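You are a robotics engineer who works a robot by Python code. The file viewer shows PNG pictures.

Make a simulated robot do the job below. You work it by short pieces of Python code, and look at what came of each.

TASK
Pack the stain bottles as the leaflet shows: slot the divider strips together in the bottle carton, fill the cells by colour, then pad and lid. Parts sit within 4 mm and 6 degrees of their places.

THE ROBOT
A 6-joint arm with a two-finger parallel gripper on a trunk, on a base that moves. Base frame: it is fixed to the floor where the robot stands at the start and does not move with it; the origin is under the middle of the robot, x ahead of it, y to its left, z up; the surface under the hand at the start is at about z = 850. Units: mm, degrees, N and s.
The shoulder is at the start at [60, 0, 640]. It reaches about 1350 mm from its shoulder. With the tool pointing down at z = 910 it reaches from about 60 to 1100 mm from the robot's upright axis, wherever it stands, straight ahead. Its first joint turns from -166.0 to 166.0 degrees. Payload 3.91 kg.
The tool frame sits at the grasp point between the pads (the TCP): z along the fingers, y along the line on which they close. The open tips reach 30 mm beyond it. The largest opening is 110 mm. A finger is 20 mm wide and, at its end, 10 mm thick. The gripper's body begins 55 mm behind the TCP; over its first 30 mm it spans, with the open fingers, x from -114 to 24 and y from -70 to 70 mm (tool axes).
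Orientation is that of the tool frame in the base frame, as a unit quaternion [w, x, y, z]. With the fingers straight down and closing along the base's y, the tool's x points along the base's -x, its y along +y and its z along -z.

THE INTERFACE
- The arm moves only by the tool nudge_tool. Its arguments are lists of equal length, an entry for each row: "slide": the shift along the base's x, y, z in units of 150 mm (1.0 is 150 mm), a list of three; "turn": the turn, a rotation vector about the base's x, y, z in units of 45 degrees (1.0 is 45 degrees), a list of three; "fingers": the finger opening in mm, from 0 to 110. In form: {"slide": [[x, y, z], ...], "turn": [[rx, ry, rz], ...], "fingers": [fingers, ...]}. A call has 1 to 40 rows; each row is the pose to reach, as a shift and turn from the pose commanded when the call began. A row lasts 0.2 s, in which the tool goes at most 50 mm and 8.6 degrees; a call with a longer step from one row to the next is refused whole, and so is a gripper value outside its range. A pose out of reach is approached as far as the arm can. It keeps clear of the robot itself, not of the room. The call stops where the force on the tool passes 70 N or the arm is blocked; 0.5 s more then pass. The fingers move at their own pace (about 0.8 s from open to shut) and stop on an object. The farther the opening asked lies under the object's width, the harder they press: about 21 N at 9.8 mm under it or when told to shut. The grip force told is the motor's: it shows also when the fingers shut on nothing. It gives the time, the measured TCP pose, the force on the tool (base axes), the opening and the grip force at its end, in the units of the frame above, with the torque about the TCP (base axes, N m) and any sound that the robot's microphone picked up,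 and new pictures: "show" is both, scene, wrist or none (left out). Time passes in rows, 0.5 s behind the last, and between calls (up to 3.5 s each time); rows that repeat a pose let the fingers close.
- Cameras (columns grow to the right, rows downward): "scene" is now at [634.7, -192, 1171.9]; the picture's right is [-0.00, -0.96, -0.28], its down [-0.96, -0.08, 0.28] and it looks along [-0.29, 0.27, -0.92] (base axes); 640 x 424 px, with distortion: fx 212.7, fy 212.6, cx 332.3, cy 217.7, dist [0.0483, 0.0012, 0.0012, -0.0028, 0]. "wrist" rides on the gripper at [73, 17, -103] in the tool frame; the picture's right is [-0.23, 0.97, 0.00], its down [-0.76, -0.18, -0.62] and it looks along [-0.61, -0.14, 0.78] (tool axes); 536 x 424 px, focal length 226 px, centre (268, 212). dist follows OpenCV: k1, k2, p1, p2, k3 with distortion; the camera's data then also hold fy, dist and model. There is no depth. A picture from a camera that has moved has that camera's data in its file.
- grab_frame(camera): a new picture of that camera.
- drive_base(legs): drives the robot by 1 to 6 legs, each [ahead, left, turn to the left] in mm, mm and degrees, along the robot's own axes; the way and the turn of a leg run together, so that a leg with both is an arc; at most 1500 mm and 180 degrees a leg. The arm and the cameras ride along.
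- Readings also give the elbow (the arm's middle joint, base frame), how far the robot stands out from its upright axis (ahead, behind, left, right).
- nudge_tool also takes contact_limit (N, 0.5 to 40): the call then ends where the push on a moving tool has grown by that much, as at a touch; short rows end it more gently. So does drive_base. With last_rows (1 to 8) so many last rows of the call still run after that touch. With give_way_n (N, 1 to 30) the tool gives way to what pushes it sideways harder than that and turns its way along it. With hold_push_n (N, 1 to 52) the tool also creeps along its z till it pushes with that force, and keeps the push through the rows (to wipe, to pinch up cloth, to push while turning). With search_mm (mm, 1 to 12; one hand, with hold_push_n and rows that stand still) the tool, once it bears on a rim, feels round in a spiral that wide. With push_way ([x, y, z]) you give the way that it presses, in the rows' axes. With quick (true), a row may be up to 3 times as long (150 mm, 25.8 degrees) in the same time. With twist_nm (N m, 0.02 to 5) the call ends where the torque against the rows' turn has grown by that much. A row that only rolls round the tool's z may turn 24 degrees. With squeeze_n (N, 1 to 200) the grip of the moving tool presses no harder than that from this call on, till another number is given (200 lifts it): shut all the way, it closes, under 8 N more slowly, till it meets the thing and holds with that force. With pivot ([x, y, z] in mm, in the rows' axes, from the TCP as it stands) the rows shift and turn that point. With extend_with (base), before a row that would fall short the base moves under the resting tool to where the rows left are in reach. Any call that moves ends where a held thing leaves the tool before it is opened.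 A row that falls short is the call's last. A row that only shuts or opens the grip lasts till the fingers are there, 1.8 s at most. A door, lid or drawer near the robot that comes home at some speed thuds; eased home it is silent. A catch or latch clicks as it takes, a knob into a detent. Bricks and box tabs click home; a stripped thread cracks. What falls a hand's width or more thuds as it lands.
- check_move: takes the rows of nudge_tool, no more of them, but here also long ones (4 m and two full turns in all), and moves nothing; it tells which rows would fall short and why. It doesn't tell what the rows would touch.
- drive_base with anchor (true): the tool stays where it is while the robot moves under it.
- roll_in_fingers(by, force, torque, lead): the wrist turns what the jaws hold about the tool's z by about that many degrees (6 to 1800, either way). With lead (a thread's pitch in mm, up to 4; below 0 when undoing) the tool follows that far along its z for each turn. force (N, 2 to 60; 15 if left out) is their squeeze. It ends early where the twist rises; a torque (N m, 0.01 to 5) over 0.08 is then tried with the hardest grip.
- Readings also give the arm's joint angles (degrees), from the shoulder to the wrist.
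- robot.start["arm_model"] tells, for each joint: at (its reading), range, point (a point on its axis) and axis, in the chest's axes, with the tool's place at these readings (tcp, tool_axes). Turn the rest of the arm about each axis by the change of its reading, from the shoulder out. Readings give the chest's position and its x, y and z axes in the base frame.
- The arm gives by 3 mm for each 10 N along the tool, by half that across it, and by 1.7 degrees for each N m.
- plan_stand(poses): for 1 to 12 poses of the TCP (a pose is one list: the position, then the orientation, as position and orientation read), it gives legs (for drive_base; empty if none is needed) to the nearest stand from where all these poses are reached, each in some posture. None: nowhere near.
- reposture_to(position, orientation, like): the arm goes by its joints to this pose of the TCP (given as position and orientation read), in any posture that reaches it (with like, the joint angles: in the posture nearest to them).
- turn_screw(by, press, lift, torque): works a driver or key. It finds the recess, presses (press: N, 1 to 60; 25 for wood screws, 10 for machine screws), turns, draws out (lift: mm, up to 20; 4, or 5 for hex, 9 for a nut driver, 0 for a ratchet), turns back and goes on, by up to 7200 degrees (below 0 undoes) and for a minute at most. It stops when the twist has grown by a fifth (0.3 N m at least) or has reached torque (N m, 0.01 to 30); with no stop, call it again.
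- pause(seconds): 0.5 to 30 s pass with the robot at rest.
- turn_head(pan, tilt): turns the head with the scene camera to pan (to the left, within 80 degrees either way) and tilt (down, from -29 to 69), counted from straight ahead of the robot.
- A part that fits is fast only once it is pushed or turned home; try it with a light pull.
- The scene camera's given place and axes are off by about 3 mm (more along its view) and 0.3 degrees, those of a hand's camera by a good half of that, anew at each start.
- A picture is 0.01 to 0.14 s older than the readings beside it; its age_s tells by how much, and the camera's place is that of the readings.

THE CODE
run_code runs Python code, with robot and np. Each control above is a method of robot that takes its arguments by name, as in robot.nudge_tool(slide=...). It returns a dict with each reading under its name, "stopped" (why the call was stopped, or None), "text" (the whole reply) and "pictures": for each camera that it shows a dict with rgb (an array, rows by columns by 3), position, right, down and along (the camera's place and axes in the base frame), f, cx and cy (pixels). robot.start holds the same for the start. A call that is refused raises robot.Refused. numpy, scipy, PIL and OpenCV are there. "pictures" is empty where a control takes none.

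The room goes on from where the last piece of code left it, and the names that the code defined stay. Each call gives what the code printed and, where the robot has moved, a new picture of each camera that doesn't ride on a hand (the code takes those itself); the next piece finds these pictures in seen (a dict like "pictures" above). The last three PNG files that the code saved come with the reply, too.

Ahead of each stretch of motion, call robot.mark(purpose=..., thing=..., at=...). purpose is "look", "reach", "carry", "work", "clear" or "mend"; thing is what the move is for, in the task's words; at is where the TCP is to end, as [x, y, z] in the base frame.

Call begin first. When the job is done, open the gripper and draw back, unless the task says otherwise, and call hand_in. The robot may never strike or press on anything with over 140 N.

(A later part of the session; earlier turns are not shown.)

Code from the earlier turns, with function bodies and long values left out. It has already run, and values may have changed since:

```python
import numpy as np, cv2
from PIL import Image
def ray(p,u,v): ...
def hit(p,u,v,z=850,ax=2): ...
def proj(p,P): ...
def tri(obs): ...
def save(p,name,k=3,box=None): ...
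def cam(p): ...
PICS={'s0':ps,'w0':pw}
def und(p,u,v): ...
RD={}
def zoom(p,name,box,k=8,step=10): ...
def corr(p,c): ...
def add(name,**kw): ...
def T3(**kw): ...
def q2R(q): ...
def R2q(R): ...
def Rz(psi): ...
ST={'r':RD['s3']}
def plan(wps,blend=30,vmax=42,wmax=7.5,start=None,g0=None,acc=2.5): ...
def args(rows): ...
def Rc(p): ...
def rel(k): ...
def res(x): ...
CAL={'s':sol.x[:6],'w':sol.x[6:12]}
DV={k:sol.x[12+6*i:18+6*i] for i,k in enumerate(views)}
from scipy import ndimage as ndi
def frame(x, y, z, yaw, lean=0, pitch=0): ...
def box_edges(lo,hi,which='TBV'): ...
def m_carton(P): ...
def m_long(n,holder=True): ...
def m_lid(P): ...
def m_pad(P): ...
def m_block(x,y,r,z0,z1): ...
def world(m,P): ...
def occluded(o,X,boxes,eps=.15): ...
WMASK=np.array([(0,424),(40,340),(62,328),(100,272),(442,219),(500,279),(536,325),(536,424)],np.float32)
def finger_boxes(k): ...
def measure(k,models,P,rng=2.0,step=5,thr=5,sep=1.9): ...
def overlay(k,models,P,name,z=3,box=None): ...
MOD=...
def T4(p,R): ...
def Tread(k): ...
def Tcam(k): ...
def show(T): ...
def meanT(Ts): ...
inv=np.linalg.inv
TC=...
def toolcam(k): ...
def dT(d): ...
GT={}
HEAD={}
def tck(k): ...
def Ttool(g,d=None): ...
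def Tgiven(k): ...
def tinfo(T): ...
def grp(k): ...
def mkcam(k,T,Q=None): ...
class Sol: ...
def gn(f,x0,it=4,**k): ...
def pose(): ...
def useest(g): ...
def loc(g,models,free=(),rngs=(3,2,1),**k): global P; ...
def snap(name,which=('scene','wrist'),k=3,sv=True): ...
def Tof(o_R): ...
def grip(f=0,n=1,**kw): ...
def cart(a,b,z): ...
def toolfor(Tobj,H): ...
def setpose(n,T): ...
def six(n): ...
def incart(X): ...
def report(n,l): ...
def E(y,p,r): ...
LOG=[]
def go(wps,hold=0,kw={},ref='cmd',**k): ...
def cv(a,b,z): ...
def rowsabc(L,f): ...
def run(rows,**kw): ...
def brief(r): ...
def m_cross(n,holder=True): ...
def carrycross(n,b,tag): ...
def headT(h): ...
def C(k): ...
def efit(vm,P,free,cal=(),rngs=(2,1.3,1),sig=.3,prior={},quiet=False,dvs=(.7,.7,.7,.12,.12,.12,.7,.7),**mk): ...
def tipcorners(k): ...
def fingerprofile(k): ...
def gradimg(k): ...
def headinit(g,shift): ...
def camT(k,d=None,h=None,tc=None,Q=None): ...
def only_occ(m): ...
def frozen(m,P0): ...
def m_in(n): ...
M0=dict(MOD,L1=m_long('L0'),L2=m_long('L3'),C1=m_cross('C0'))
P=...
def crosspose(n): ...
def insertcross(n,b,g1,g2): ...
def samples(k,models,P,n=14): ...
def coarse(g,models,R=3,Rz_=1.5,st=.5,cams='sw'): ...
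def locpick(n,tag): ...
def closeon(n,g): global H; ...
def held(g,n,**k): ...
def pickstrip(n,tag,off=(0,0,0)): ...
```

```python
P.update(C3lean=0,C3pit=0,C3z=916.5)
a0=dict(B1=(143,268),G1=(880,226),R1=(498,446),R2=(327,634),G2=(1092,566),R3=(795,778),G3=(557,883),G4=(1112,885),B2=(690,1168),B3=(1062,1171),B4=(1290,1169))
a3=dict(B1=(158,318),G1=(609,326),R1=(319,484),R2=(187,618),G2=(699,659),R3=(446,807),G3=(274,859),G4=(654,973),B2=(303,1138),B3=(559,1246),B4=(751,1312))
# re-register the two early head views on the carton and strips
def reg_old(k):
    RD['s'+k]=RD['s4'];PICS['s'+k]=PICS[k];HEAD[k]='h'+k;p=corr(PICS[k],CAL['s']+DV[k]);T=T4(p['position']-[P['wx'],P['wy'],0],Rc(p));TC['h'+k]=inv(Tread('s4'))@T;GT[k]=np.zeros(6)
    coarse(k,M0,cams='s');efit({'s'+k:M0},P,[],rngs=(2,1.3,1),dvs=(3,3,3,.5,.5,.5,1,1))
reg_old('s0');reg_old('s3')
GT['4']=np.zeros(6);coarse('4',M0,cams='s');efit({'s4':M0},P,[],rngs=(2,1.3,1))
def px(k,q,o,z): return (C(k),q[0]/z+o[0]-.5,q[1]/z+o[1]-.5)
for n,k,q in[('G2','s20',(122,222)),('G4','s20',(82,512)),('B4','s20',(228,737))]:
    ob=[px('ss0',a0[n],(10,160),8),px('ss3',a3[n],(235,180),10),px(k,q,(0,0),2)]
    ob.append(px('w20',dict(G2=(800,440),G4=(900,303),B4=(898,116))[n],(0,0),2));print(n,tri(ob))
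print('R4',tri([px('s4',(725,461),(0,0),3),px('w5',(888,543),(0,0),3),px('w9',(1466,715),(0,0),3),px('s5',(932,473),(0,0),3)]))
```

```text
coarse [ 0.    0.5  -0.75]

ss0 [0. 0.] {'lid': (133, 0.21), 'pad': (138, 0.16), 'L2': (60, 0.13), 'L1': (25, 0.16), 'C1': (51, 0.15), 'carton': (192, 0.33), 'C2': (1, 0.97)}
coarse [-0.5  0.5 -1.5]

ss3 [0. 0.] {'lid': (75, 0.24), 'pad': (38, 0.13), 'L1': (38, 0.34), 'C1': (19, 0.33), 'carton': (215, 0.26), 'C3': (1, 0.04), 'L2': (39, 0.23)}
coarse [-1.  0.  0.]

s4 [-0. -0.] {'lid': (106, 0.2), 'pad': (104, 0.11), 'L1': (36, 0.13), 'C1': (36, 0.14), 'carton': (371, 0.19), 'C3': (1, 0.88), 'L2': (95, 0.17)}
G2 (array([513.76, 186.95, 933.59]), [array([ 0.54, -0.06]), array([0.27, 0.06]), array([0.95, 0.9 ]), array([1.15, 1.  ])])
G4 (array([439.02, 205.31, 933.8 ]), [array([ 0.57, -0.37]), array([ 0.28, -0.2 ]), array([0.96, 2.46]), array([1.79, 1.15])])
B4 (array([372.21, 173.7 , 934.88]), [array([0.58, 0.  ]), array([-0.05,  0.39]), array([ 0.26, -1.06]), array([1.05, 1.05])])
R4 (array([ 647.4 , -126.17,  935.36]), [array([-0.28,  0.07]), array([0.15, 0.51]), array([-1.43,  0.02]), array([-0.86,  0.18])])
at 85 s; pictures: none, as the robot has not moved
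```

```python
BT={n:tri([px('ss0',a0[n],(10,160),8),px('ss3',a3[n],(235,180),10)])[0] for n in a0}
BT={n:hit(*px('ss0',a0[n],(10,160),8),935)[:2] for n in a0};BT['R4']=np.array([647.4,-126.2])
BZ=dict(zc=935.,rc=14.)
def edgefind(p,uv,nr,rng,thr=4):
    img=p['rgb'].astype(float);tg=nr[:,::-1]*[-1,1];off=np.arange(-rng-1,rng+1.01,.125);al=np.array([-.5,.5])
    Q=uv[:,None,None]+off[None,:,None,None]*nr[:,None,None]+al[None,None,:,None]*tg[:,None,None]
    prof=np.stack([ndi.map_coordinates(img[...,c],[Q[...,1],Q[...,0]],order=3,mode='nearest') for c in range(3)],-1).mean(2)
    G=np.linalg.norm(prof[:,8:]-prof[:,:-8],axis=2)/1.73;o2=off[4:-4];i=G.argmax(1);ok=(i>0)&(i<len(o2)-1)&(G.max(1)>thr)
    return uv+o2[i][:,None]*nr,ok
def circ(c,r,z,th): return np.stack([c[0]+r*np.cos(th),c[1]+r*np.sin(th),np.full(len(th),z)],1)
def fitcaps(obs,glob=False,rngs=(3,2,1.3),boxes={}):
    names=sorted({n for k,n in obs});th0=np.linspace(0,2*np.pi,48,endpoint=False);PC={k:C(k) for k,n in obs}
    for rng in rngs:
        M=[]
        for k,n in obs:
            p=PC[k];X=circ(BT[n],BZ['rc'],BZ['zc'],th0);uv=proj(p,X);tg=proj(p,circ(BT[n],BZ['rc'],BZ['zc'],th0+.01))-uv;tg/=np.linalg.norm(tg,axis=1)[:,None];nr=tg[:,::-1]*[1,-1]
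            q,ok=edgefind(p,uv,nr,rng);H_,W_=p['rgb'].shape[:2];ok&=(uv[:,0]>3)&(uv[:,0]<W_-4)&(uv[:,1]>3)&(uv[:,1]<H_-4)&((X-p['position'])@p['along']>15)
            if k[:2]!='ss':ok&=~occluded(p['position'],X,finger_boxes(k))
            if k[0]=='w':ok&=np.array([cv2.pointPolygonTest(WMASK,(float(u),float(v)),False)<0 for u,v in uv])
            M.append((k,n,th0[ok],q[ok],nr[ok]))
        x0=np.r_[np.ravel([BT[n] for n in names]),[BZ['rc'],BZ['zc']] if glob else []]
        def rs(x,det=False):
            rc,zc=x[-2:] if glob else (BZ['rc'],BZ['zc']);r=[((proj(PC[k],circ(x[2*names.index(n):][:2],rc,zc,th))-q)*nr).sum(1)/.3 for k,n,th,q,nr in M]
            return r if det else np.r_[np.concatenate(r),(x-x0)/20]
        x=gn(rs,x0).x
        for i,n in enumerate(names):BT[n]=x[2*i:2*i+2]
        if glob:BZ['rc'],BZ['zc']=x[-2:]
    return [(k,n,len(e),round(float(np.median(np.abs(e))*.3),2) if len(e) else None) for (k,n,*_),e in zip(M,rs(x,True))]
obs=[(k,n) for k in['ss0','ss3'] for n in BT]+[('s20',n) for n in['G2','G4','B4']]+[('w20',n) for n in['G2','G4','B4']]+[('s4','R4'),('w9','R4'),('s5','R4'),('s5','G1'),('w28','G1'),('w28','G2'),('w24','G2'),('w24','G4')]
print(fitcaps(obs,True,(5,3,2,1.3)));print(BZ)
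for n in BT:print(n,BT[n],incart([*BT[n],0])[:2])
def drawb(k,prof,names,name,z=4,box=None):
    p=C(k);H_,W_=p['rgb'].shape[:2];box=box or(0,0,W_,H_)
    im=np.array(Image.fromarray(p['rgb']).crop(box).resize(((box[2]-box[0])*z,(box[3]-box[1])*z),Image.BICUBIC))
    for n in names:
        for r,zz in prof:
            for u,v in (proj(p,circ(BT[n],r,zz,np.linspace(0,6.28,70)))+.5-box[:2])*z-.5: cv2.circle(im,(int(round(u)),int(round(v))),1,(255,255,0),-1)
    Image.fromarray(im).save(name)
prof=[(BZ['rc'],BZ['zc']),(BZ['rc'],BZ['zc']-20),(22,BZ['zc']-30),(22,P['zm'])]
drawb('s20',prof,['G2','G4','B4'],'o1.png',5,(0,50,230,400));drawb('ss3',prof,list(a0),'o2.png',9,(235,180,355,330));drawb('w9',prof,['R4'],'o3.png',10,(415,170,520,260))
```

```text
[('ss0', 'B1', 48, 0.2), ('ss0', 'G1', 48, 0.18), ('ss0', 'R1', 48, 0.17), ('ss0', 'R2', 48, 0.19), ('ss0', 'G2', 48, 0.3), ('ss0', 'R3', 48, 0.2), ('ss0', 'G3', 48, 0.18), ('ss0', 'G4', 48, 0.37), ('ss0', 'B2', 48, 0.13), ('ss0', 'B3', 48, 0.18), ('ss0', 'B4', 46, 0.43), ('ss0', 'R4', 47, 0.43), ('ss3', 'B1', 48, 0.08), ('ss3', 'G1', 48, 0.07), ('ss3', 'R1', 46, 0.17), ('ss3', 'R2', 48, 0.08), ('ss3', 'G2', 48, 0.18), ('ss3', 'R3', 48, 0.17), ('ss3', 'G3', 48, 0.07), ('ss3', 'G4', 48, 0.31), ('ss3', 'B2', 48, 0.07), ('ss3', 'B3', 47, 0.17), ('ss3', 'B4', 48, 0.31), ('ss3', 'R4', 48, 0.54), ('s20', 'G2', 42, 0.64), ('s20', 'G4', 46, 0.49), ('s20', 'B4', 46, 0.42), ('w20', 'G2', 30, 0.21), ('w20', 'G4', 48, 0.25), ('w20', 'B4', 47, 0.53), ('s4', 'R4', 48, 0.43), ('w9', 'R4', 47, 0.19), ('s5', 'R4', 48, 0.55), ('s5', 'G1', 48, 0.19), ('w28', 'G1', 48, 0.19), ('w28', 'G2', 34, 0.17), ('w24', 'G2', 42, 0.18), ('w24', 'G4', 27, 0.18)]
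{'zc': np.float64(936.2066151615256), 'rc': np.float64(14.514747226143655)}
B1 [561.15 423.  ] [197.91 398.1 ]
G1 [580.69 211.94] [179.32 186.96]
R1 [527.25 338.46] [149.42 321.  ]
R2 [475.17 418.14] [112.45 408.73]
G2 [513.58 184.15] [108.32 171.64]
R3 [454.44 286.3 ] [ 68.44 282.74]
G3 [416.02 374.76] [ 46.48 376.65]
G4 [438.06 203.01] [ 37.39 203.73]
B2 [336.41 366.86] [-33.25 383.14]
B3 [358.85 242.34] [-33.49 256.62]
B4 [372.67 172.47] [-32.41 185.41]
R4 [ 646.63 -126.59] [ 183.53 -157.91]
at 85 s; pictures: o1.png, o2.png, o3.png
```

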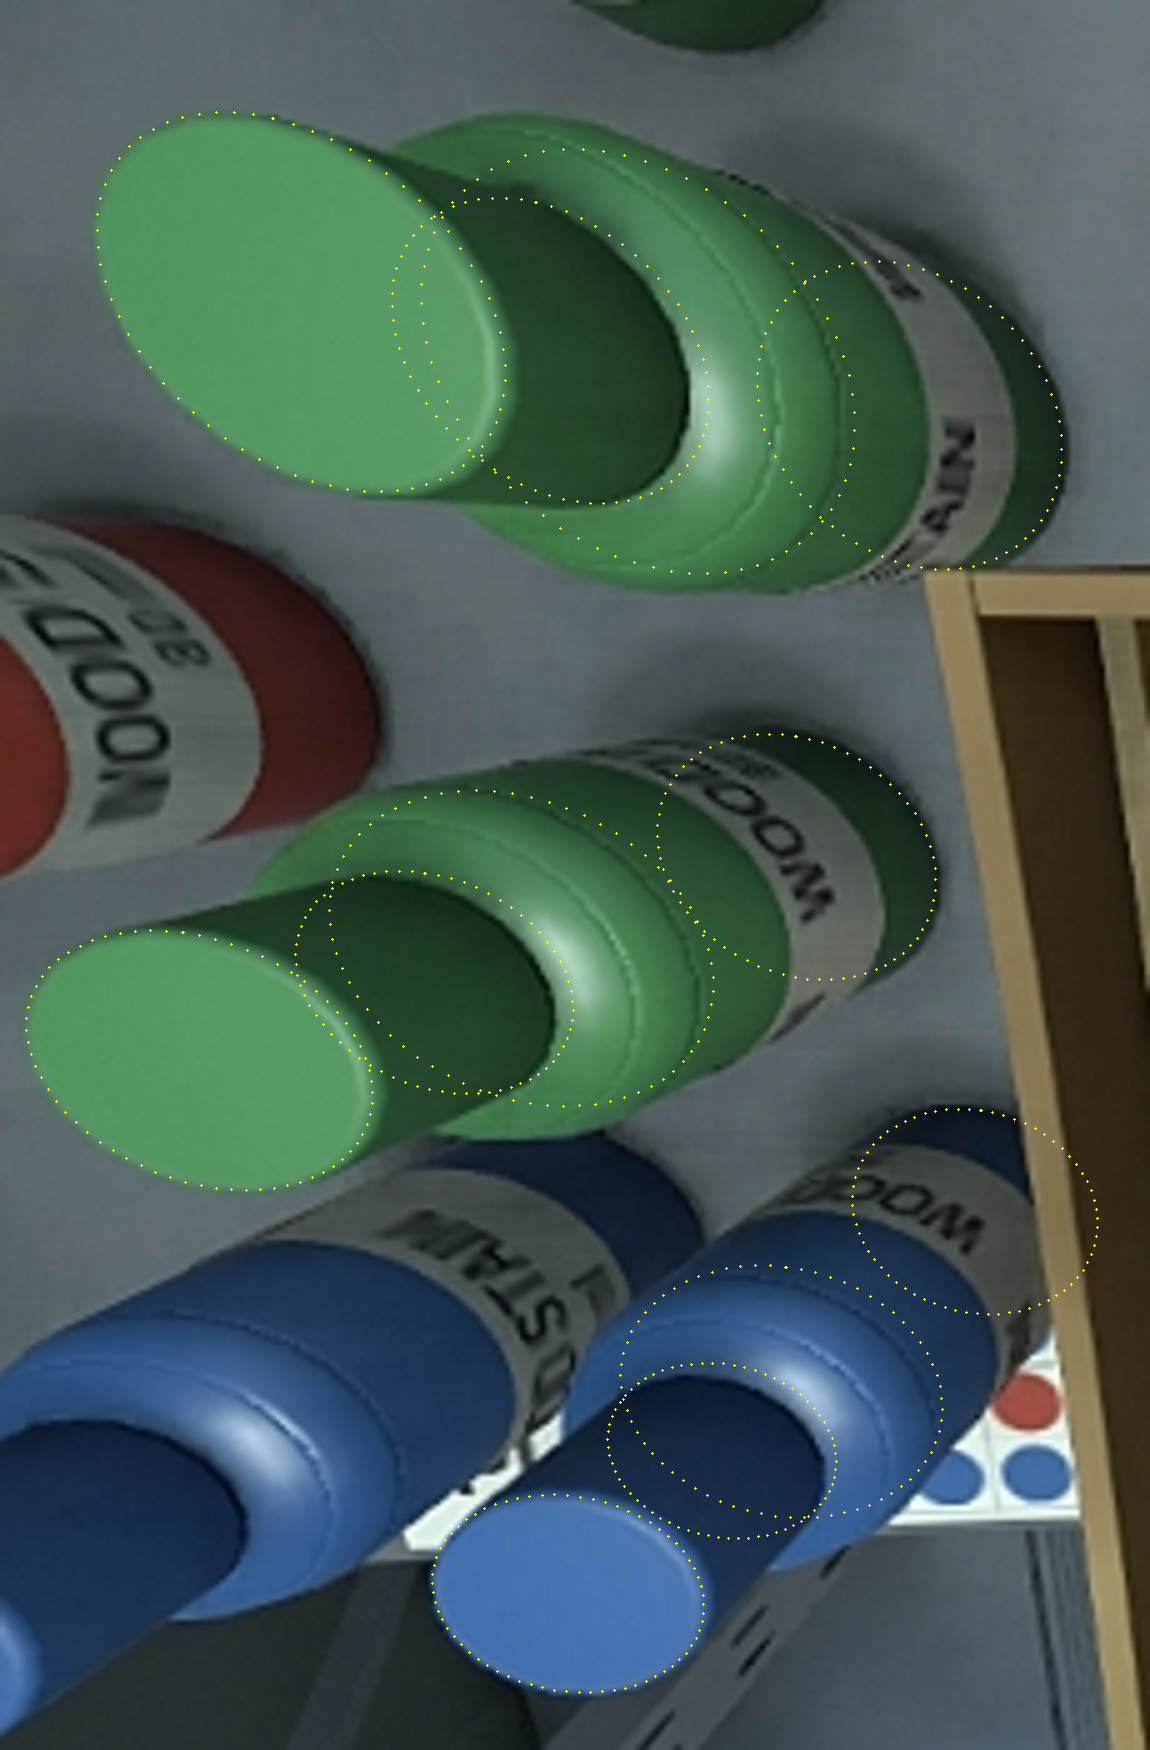

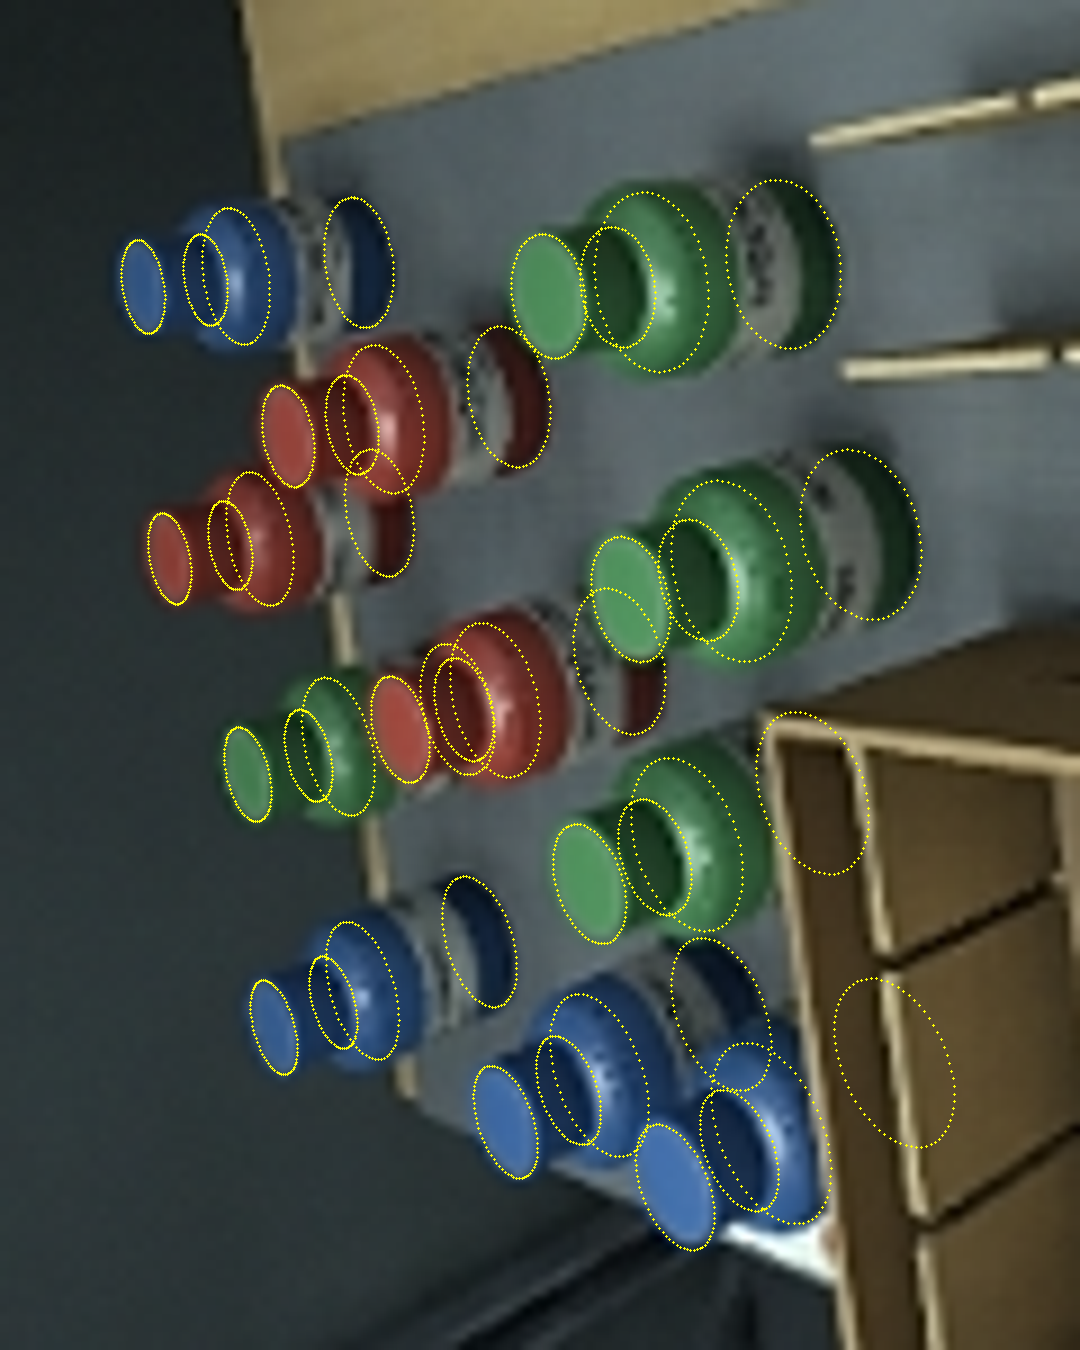

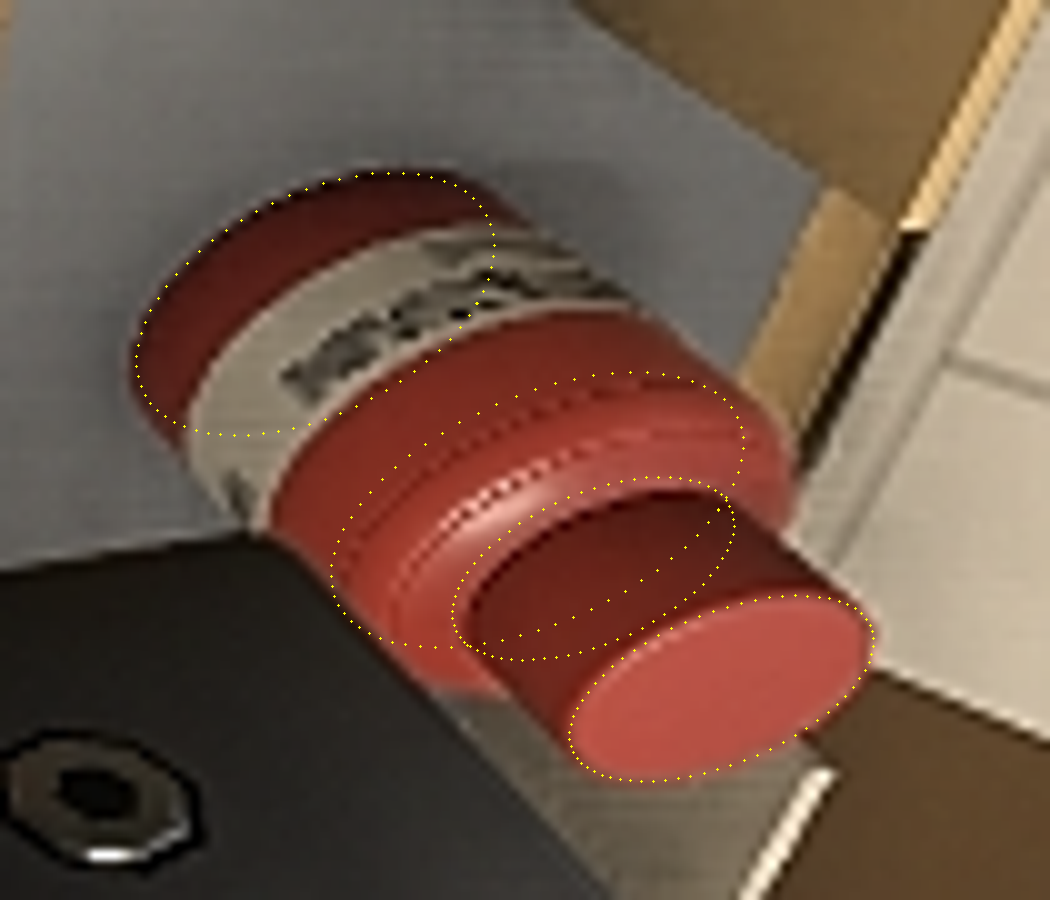

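```python
def toolcam(k): return mkcam(k,inv(Ttool(grp(k)))@camT(k))
for nm,u,v in[('L tip outer',395,235),('L step in',350,405),('L step out',280,440),('L base',140,865),('R tip outer',1010,125),('R step in',1048,270),('R step out',1115,278),('R base',1275,725)]:
    print(nm,hit(toolcam('w6'),180+u/8-.5,145+v/8-.5,9.5,0))
print(fitcaps([('s20',n) for n in['G2','G4']]))
# body radius from silhouettes
def silh(k,n,z,r0=24):
    p=C(k);c=BT[n];d=c-p['position'][:2];D=np.linalg.norm(d);out=[]
    for s in(-1,1):
        best=[]
        for r in np.arange(22,26.5,.1):
            th=np.arctan2(-d[1],-d[0])+s*np.arccos(r/D);X=np.array([[c[0]+r*np.cos(th),c[1]+r*np.sin(th),zz] for zz in z]);uv=proj(p,X)
            best.append(np.stack([ndi.map_coordinates(p['rgb'][...,c_].astype(float),[uv[:,1],uv[:,0]],order=1) for c_ in range(3)],-1).mean(0))
        g=np.linalg.norm(np.diff(best,axis=0),axis=1);g=ndi.gaussian_filter1d(g,3);out.append(round(22.05+.1*g.argmax(),2))
    return out
print(silh('s20','G4',np.arange(893,903.)),silh('s20','G2',np.arange(893,903.)),silh('w9','R4',np.arange(893,903.)),silh('ss3','G1',np.arange(893,903.)))
```

```text
L tip outer [  9.5  -24.39  26.74]
L step in [  9.5  -24.27   2.09]
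L step out [  9.5  -29.04  -0.69]
L base [  9.5  -29.35 -39.82]
R tip outer [ 9.5  25.78 23.35]
R step in [ 9.5  25.5   1.62]
R step out [ 9.5  29.53 -0.99]
R base [  9.5   29.82 -42.78]
[('s20', 'G2', 43, 0.65), ('s20', 'G4', 48, 0.39)]
[np.float64(24.15), np.float64(24.25)] [np.float64(24.55), np.float64(24.25)] [np.float64(23.95), np.float64(22.05)] [np.float64(23.75), np.float64(24.45)]
at 85 s; pictures: none, as the robot has not moved
```

```python
PSI=P['cyaw'];ZG=952.6
def reachbottle(n,tag,first=False):
    p,R=ST['cmd'];q=np.r_[BT[n],ZG];g0=ST['g']
    robot.mark(purpose='reach',thing={'R':'red','G':'green','B':'blue'}[n[0]]+' stain bottle',at=list(q))
    zt=1003
    go([(np.r_[p[:2],976],None,g0),(np.r_[p[:2],zt+4],None,g0+2),(np.r_[q[:2],zt+4],Rz(PSI),52),(np.r_[q[:2],975],None,52),(q,None,46)],blend=[3,24,24,3],vmax=42,hold=1,acc=3)
    return capintool(n,tag)
def capintool(n,tag):
    snap(tag,k=2);GT[tag]=np.zeros(6);old=BT[n].copy()
    # coarse search then fine fit, in the frame of this reading
    th=np.linspace(0,2*np.pi,60,endpoint=False);gr=np.array([[x,y] for x in np.arange(-5,5.1,.5) for y in np.arange(-5,5.1,.5)]);sc=np.zeros(len(gr))
    for k in('s'+tag,'w'+tag):
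        p=C(k);X=circ(old,BZ['rc'],BZ['zc'],th);uv=proj(p,X);ok=~occluded(p['position'],X,finger_boxes(k))&(uv[:,1]<415)
        if ok.sum()<3:continue
        G=cv2.GaussianBlur(gradimg(k),(0,0),.8);uv=proj(p,X[ok][None]+np.c_[gr,np.zeros(len(gr))][:,None]).astype(np.float32);sc+=np.sqrt(cv2.remap(G,uv[...,0],uv[...,1],cv2.INTER_LINEAR)).sum(1)
    BT[n]=old+gr[sc.argmax()];q=fitcaps([('s'+tag,n),('w'+tag,n)],rngs=(2.5,1.5))
    h=(inv(Ttool(tag))@np.r_[BT[n],BZ['zc'],1])[:3];print(n,'cap in tool',h,'moved',BT[n]-old,q);return h
robot.mark(purpose='clear',thing='cross divider strip',at=list(ST['cmd'][0]+[0,0,70]))
run([[0,0,.5,0,0,0,18]])
h=reachbottle('R4','31')
drawb('s31',[(BZ['rc'],BZ['zc'])],['R4'],'s31.png',2);drawb('w31',[(BZ['rc'],BZ['zc'])],['R4'],'w31.png',2)
```

```text
t 85.8 pose [447.6  -60.   927.2   10.21  -0.02   0.23] F [0.3, -0.4, 0.5] M [-0.01, -0.01, -0.01] gap 17.9 grip 0.0 stop None
   read-cmd [ 0.14  0.88 -0.49  0.35 -0.18 -0.04]
t 88.3 pose [ 647.2  -126.3   964.4    10.22   -0.37   -0.95] F [0.9, -0.4, 28.1] M [-0.63, -0.17, 0.01] gap 46.1 grip 1.1 stop None
   read-cmd [ 0.57  0.29 11.8  -0.87 -0.54 -0.11]
R4 cap in tool [ 6.65 -2.08 28.19] moved [-5.34 -3.36] [('s31', 'R4', 3, 1.63), ('w31', 'R4', 21, 0.81)]
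at 88 s; pictures: scene, s31.png, w31.png
```

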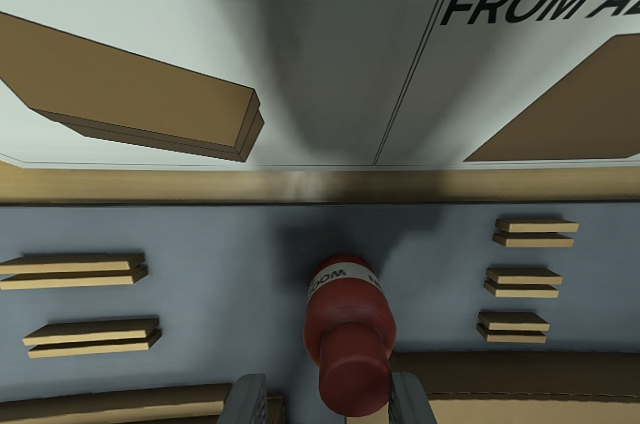

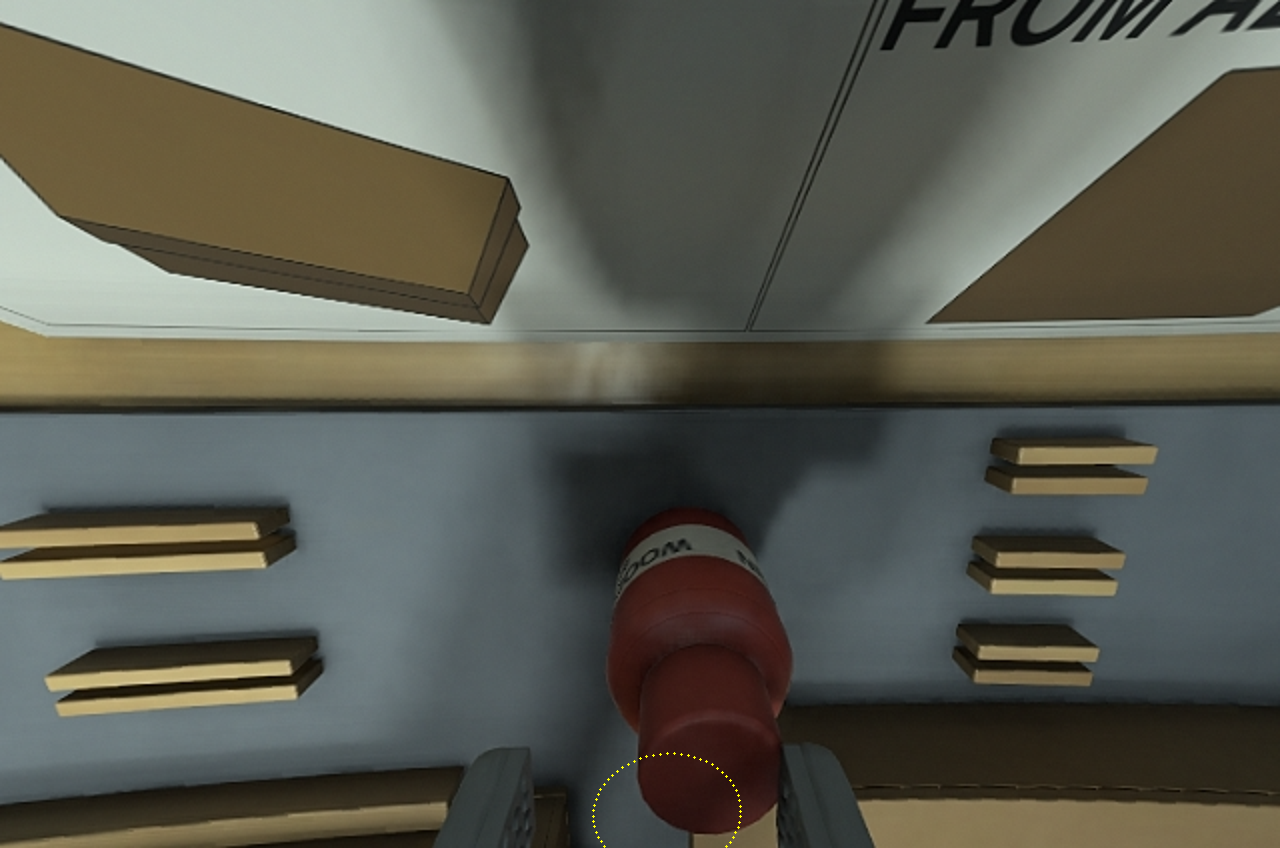

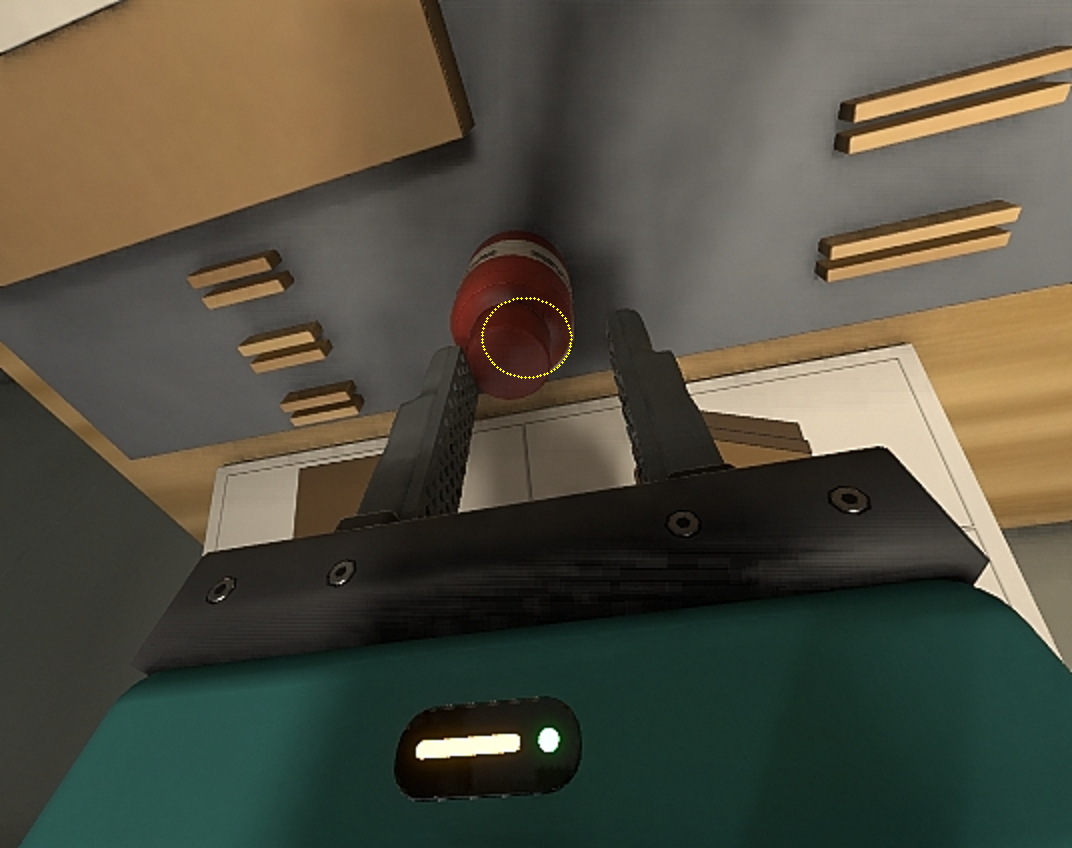

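```python
BT['R4']=np.array([646.63,-126.59])
prof=[(BZ['rc'],BZ['zc']),(24,BZ['zc']-30),(23.5,P['zm']+1)]
drawb('s28',prof,['R4'],'a.png',5,(420,0,600,90));drawb('s15',prof,['R4'],'b.png',5,(0,0,180,110));drawb('s31',prof,['R4'],'c.png',5,(250,240,430,424));drawb('s13',prof,['R4'],'d.png',5,(290,0,470,60))
Image.fromarray(np.vstack([np.array(Image.open(f+'.png')) for f in 'dbac'])).save('o1.png')
drawb('w31',prof,['R4'],'o2.png',8,(200,100,330,220))
print(LOG[-1][0])
```

```text
[[  0.     0.     6.85   0.     0.     0.    18.  ]
 [  0.     0.    27.41   0.     0.     0.    18.  ]
 [  0.     0.    61.68   0.     0.     0.    18.86]
 [ 29.11  -9.6   79.31   0.02  -0.03   0.01  24.68]
 [ 68.16 -22.49  79.31   0.04  -0.07   0.02  30.95]
 [107.22 -35.37  79.31   0.07  -0.11   0.04  37.23]
 [146.27 -48.26  79.31   0.09  -0.15   0.05  43.5 ]
 [185.28 -61.13  78.54   0.12  -0.19   0.06  49.77]
 [199.17 -65.71  52.33   0.12  -0.2    0.07  52.  ]
 [199.17 -65.71  31.77   0.12  -0.2    0.07  47.84]
 [199.17 -65.71  24.91   0.12  -0.2    0.07  46.  ]
 [199.17 -65.71  24.91   0.12  -0.2    0.07  46.  ]]
at 88 s; pictures: c.png, d.png, o2.png
```

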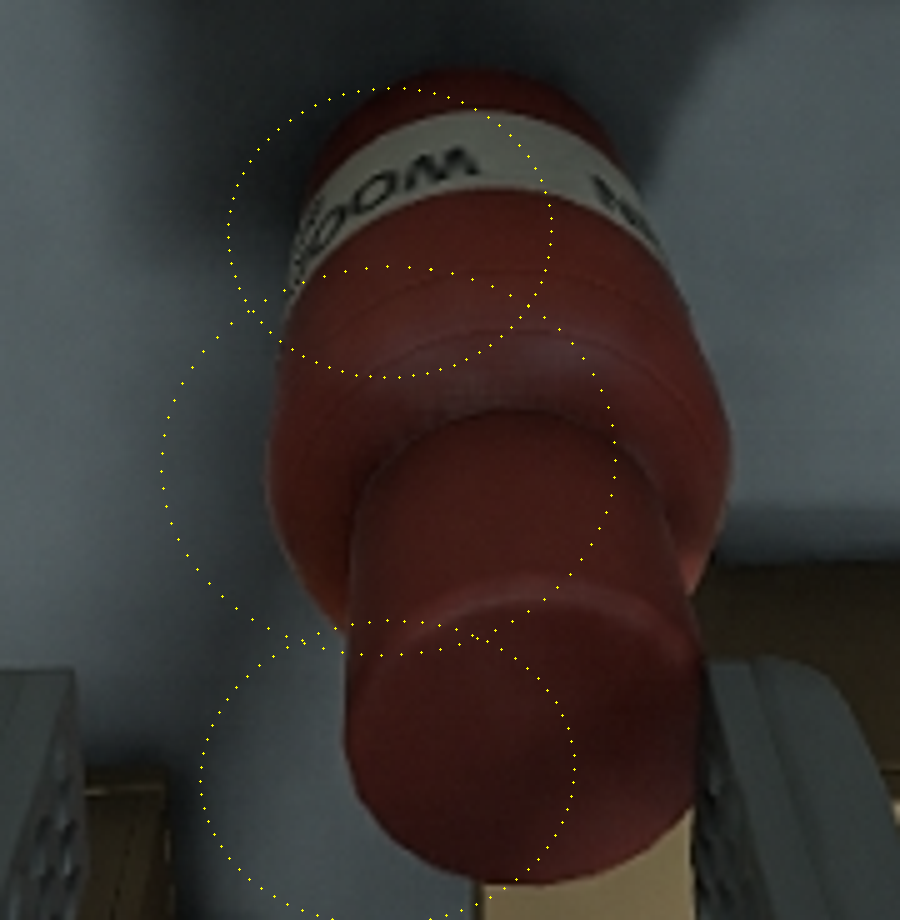

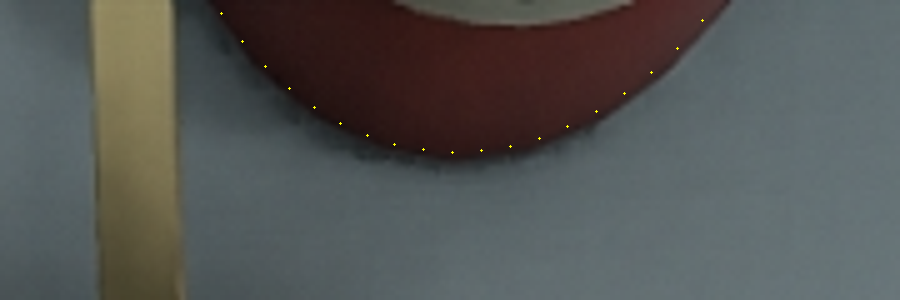

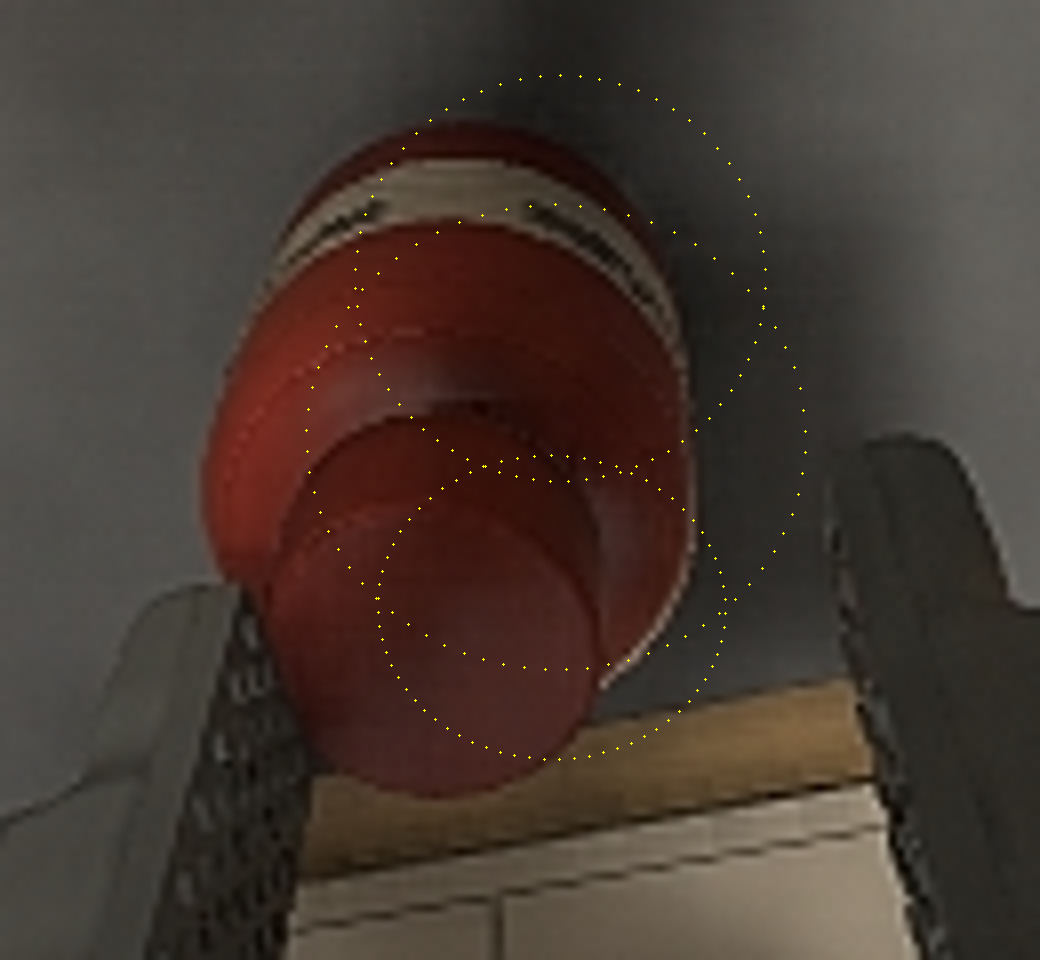

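View /workdir/runs/start0/o1.png

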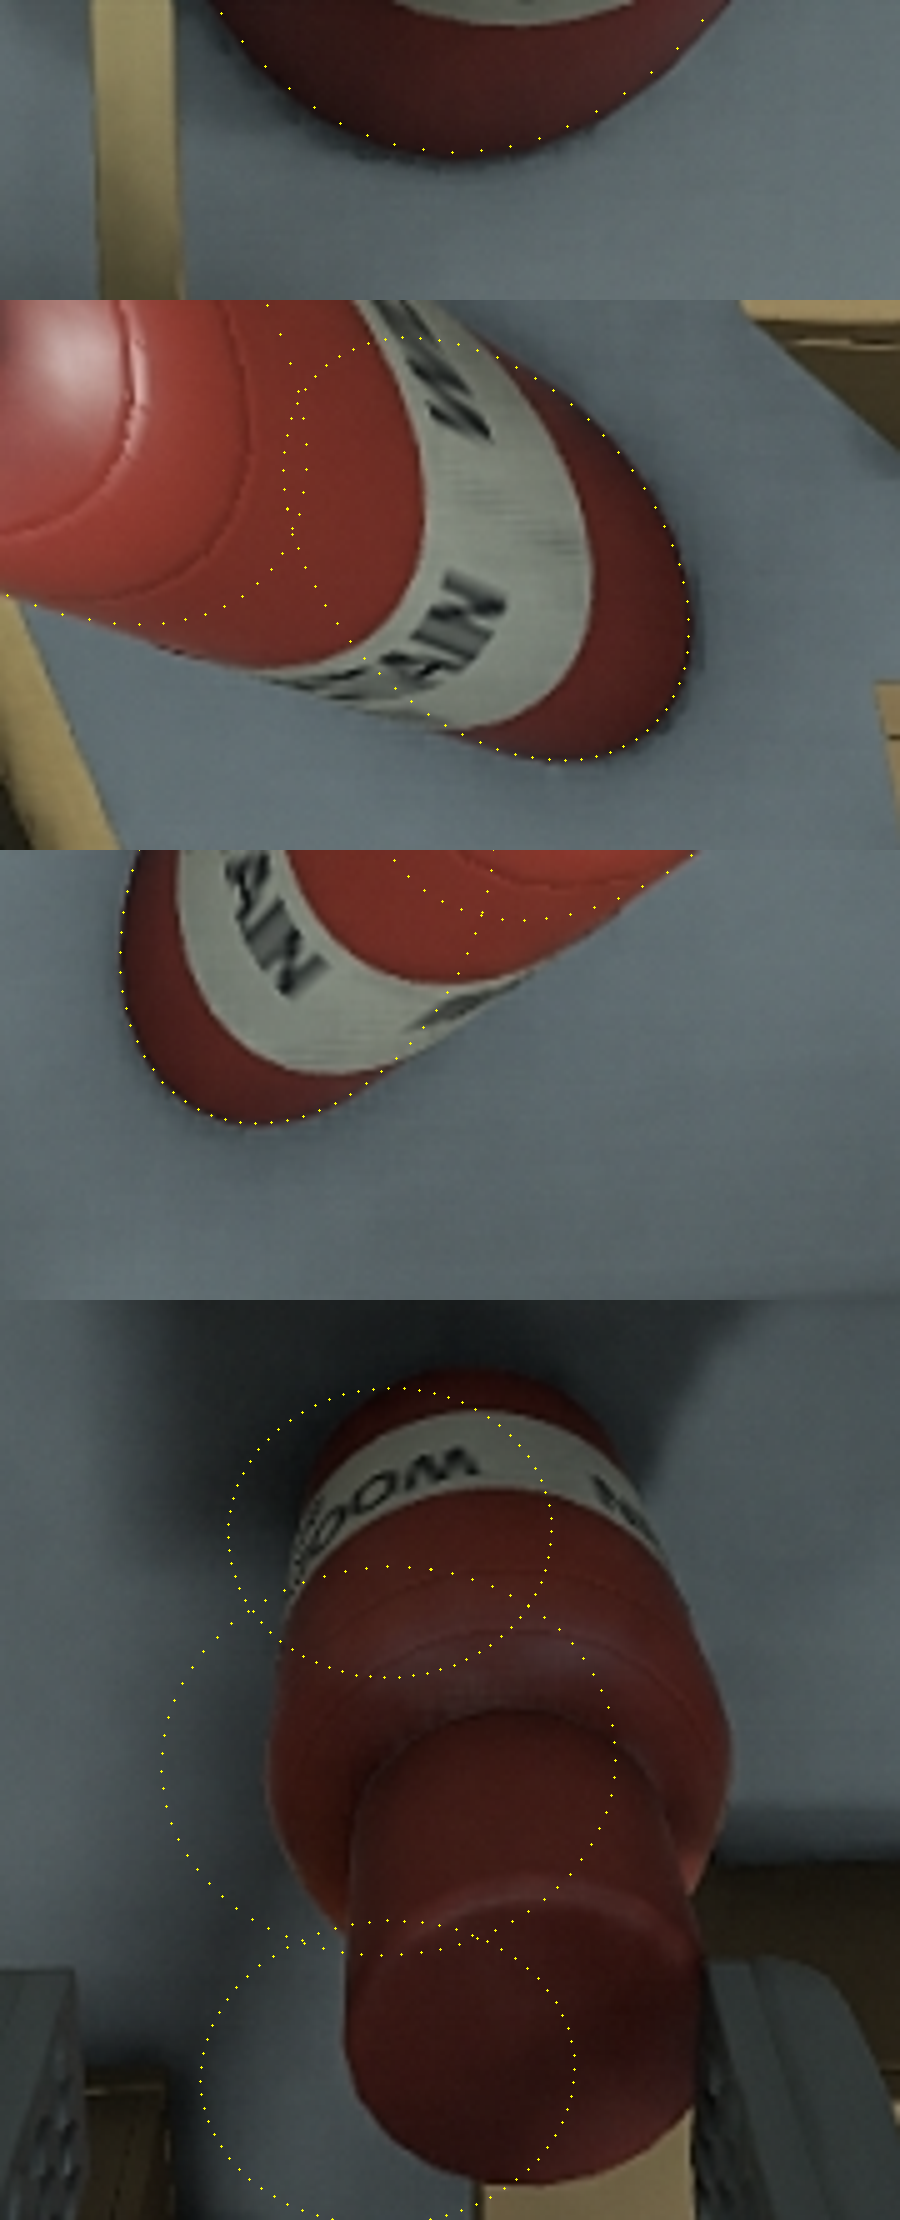

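```python
robot.mark(purpose='mend',thing='red stain bottle',at=[646.6,-126.6,974])
run([[0,0,z,0,0,0,f] for z,f in[(6,46),(13,46),(19,48),(21.5,54)]])
BT['R4']=np.array([646.63,-126.59])+cv(4,-11,0)[:2]
h=capintool('R4','32')
drawb('s32',[(BZ['rc'],BZ['zc']),(23.5,P['zm']+1)],['R4'],'s32.png',2);drawb('w32',[(BZ['rc'],BZ['zc']),(23.5,P['zm']+1)],['R4'],'w32.png',2)
```

```text
t 89.5 pose [ 646.3  -128.3   973.3    10.33    0.13   -0.22] F [0.1, -0.3, 0.6] M [0.01, 0.03, 0.01] gap 54.5 grip 0.1 stop None
   read-cmd [-0.33 -1.71 -0.8  -0.24  0.09  0.  ]
R4 cap in tool [ -3.21 -10.08  37.12] moved [-1.33 -1.1 ] [('s32', 'R4', 47, 0.51), ('w32', 'R4', 46, 0.24)]
at 90 s; pictures: scene, s32.png, w32.png
```

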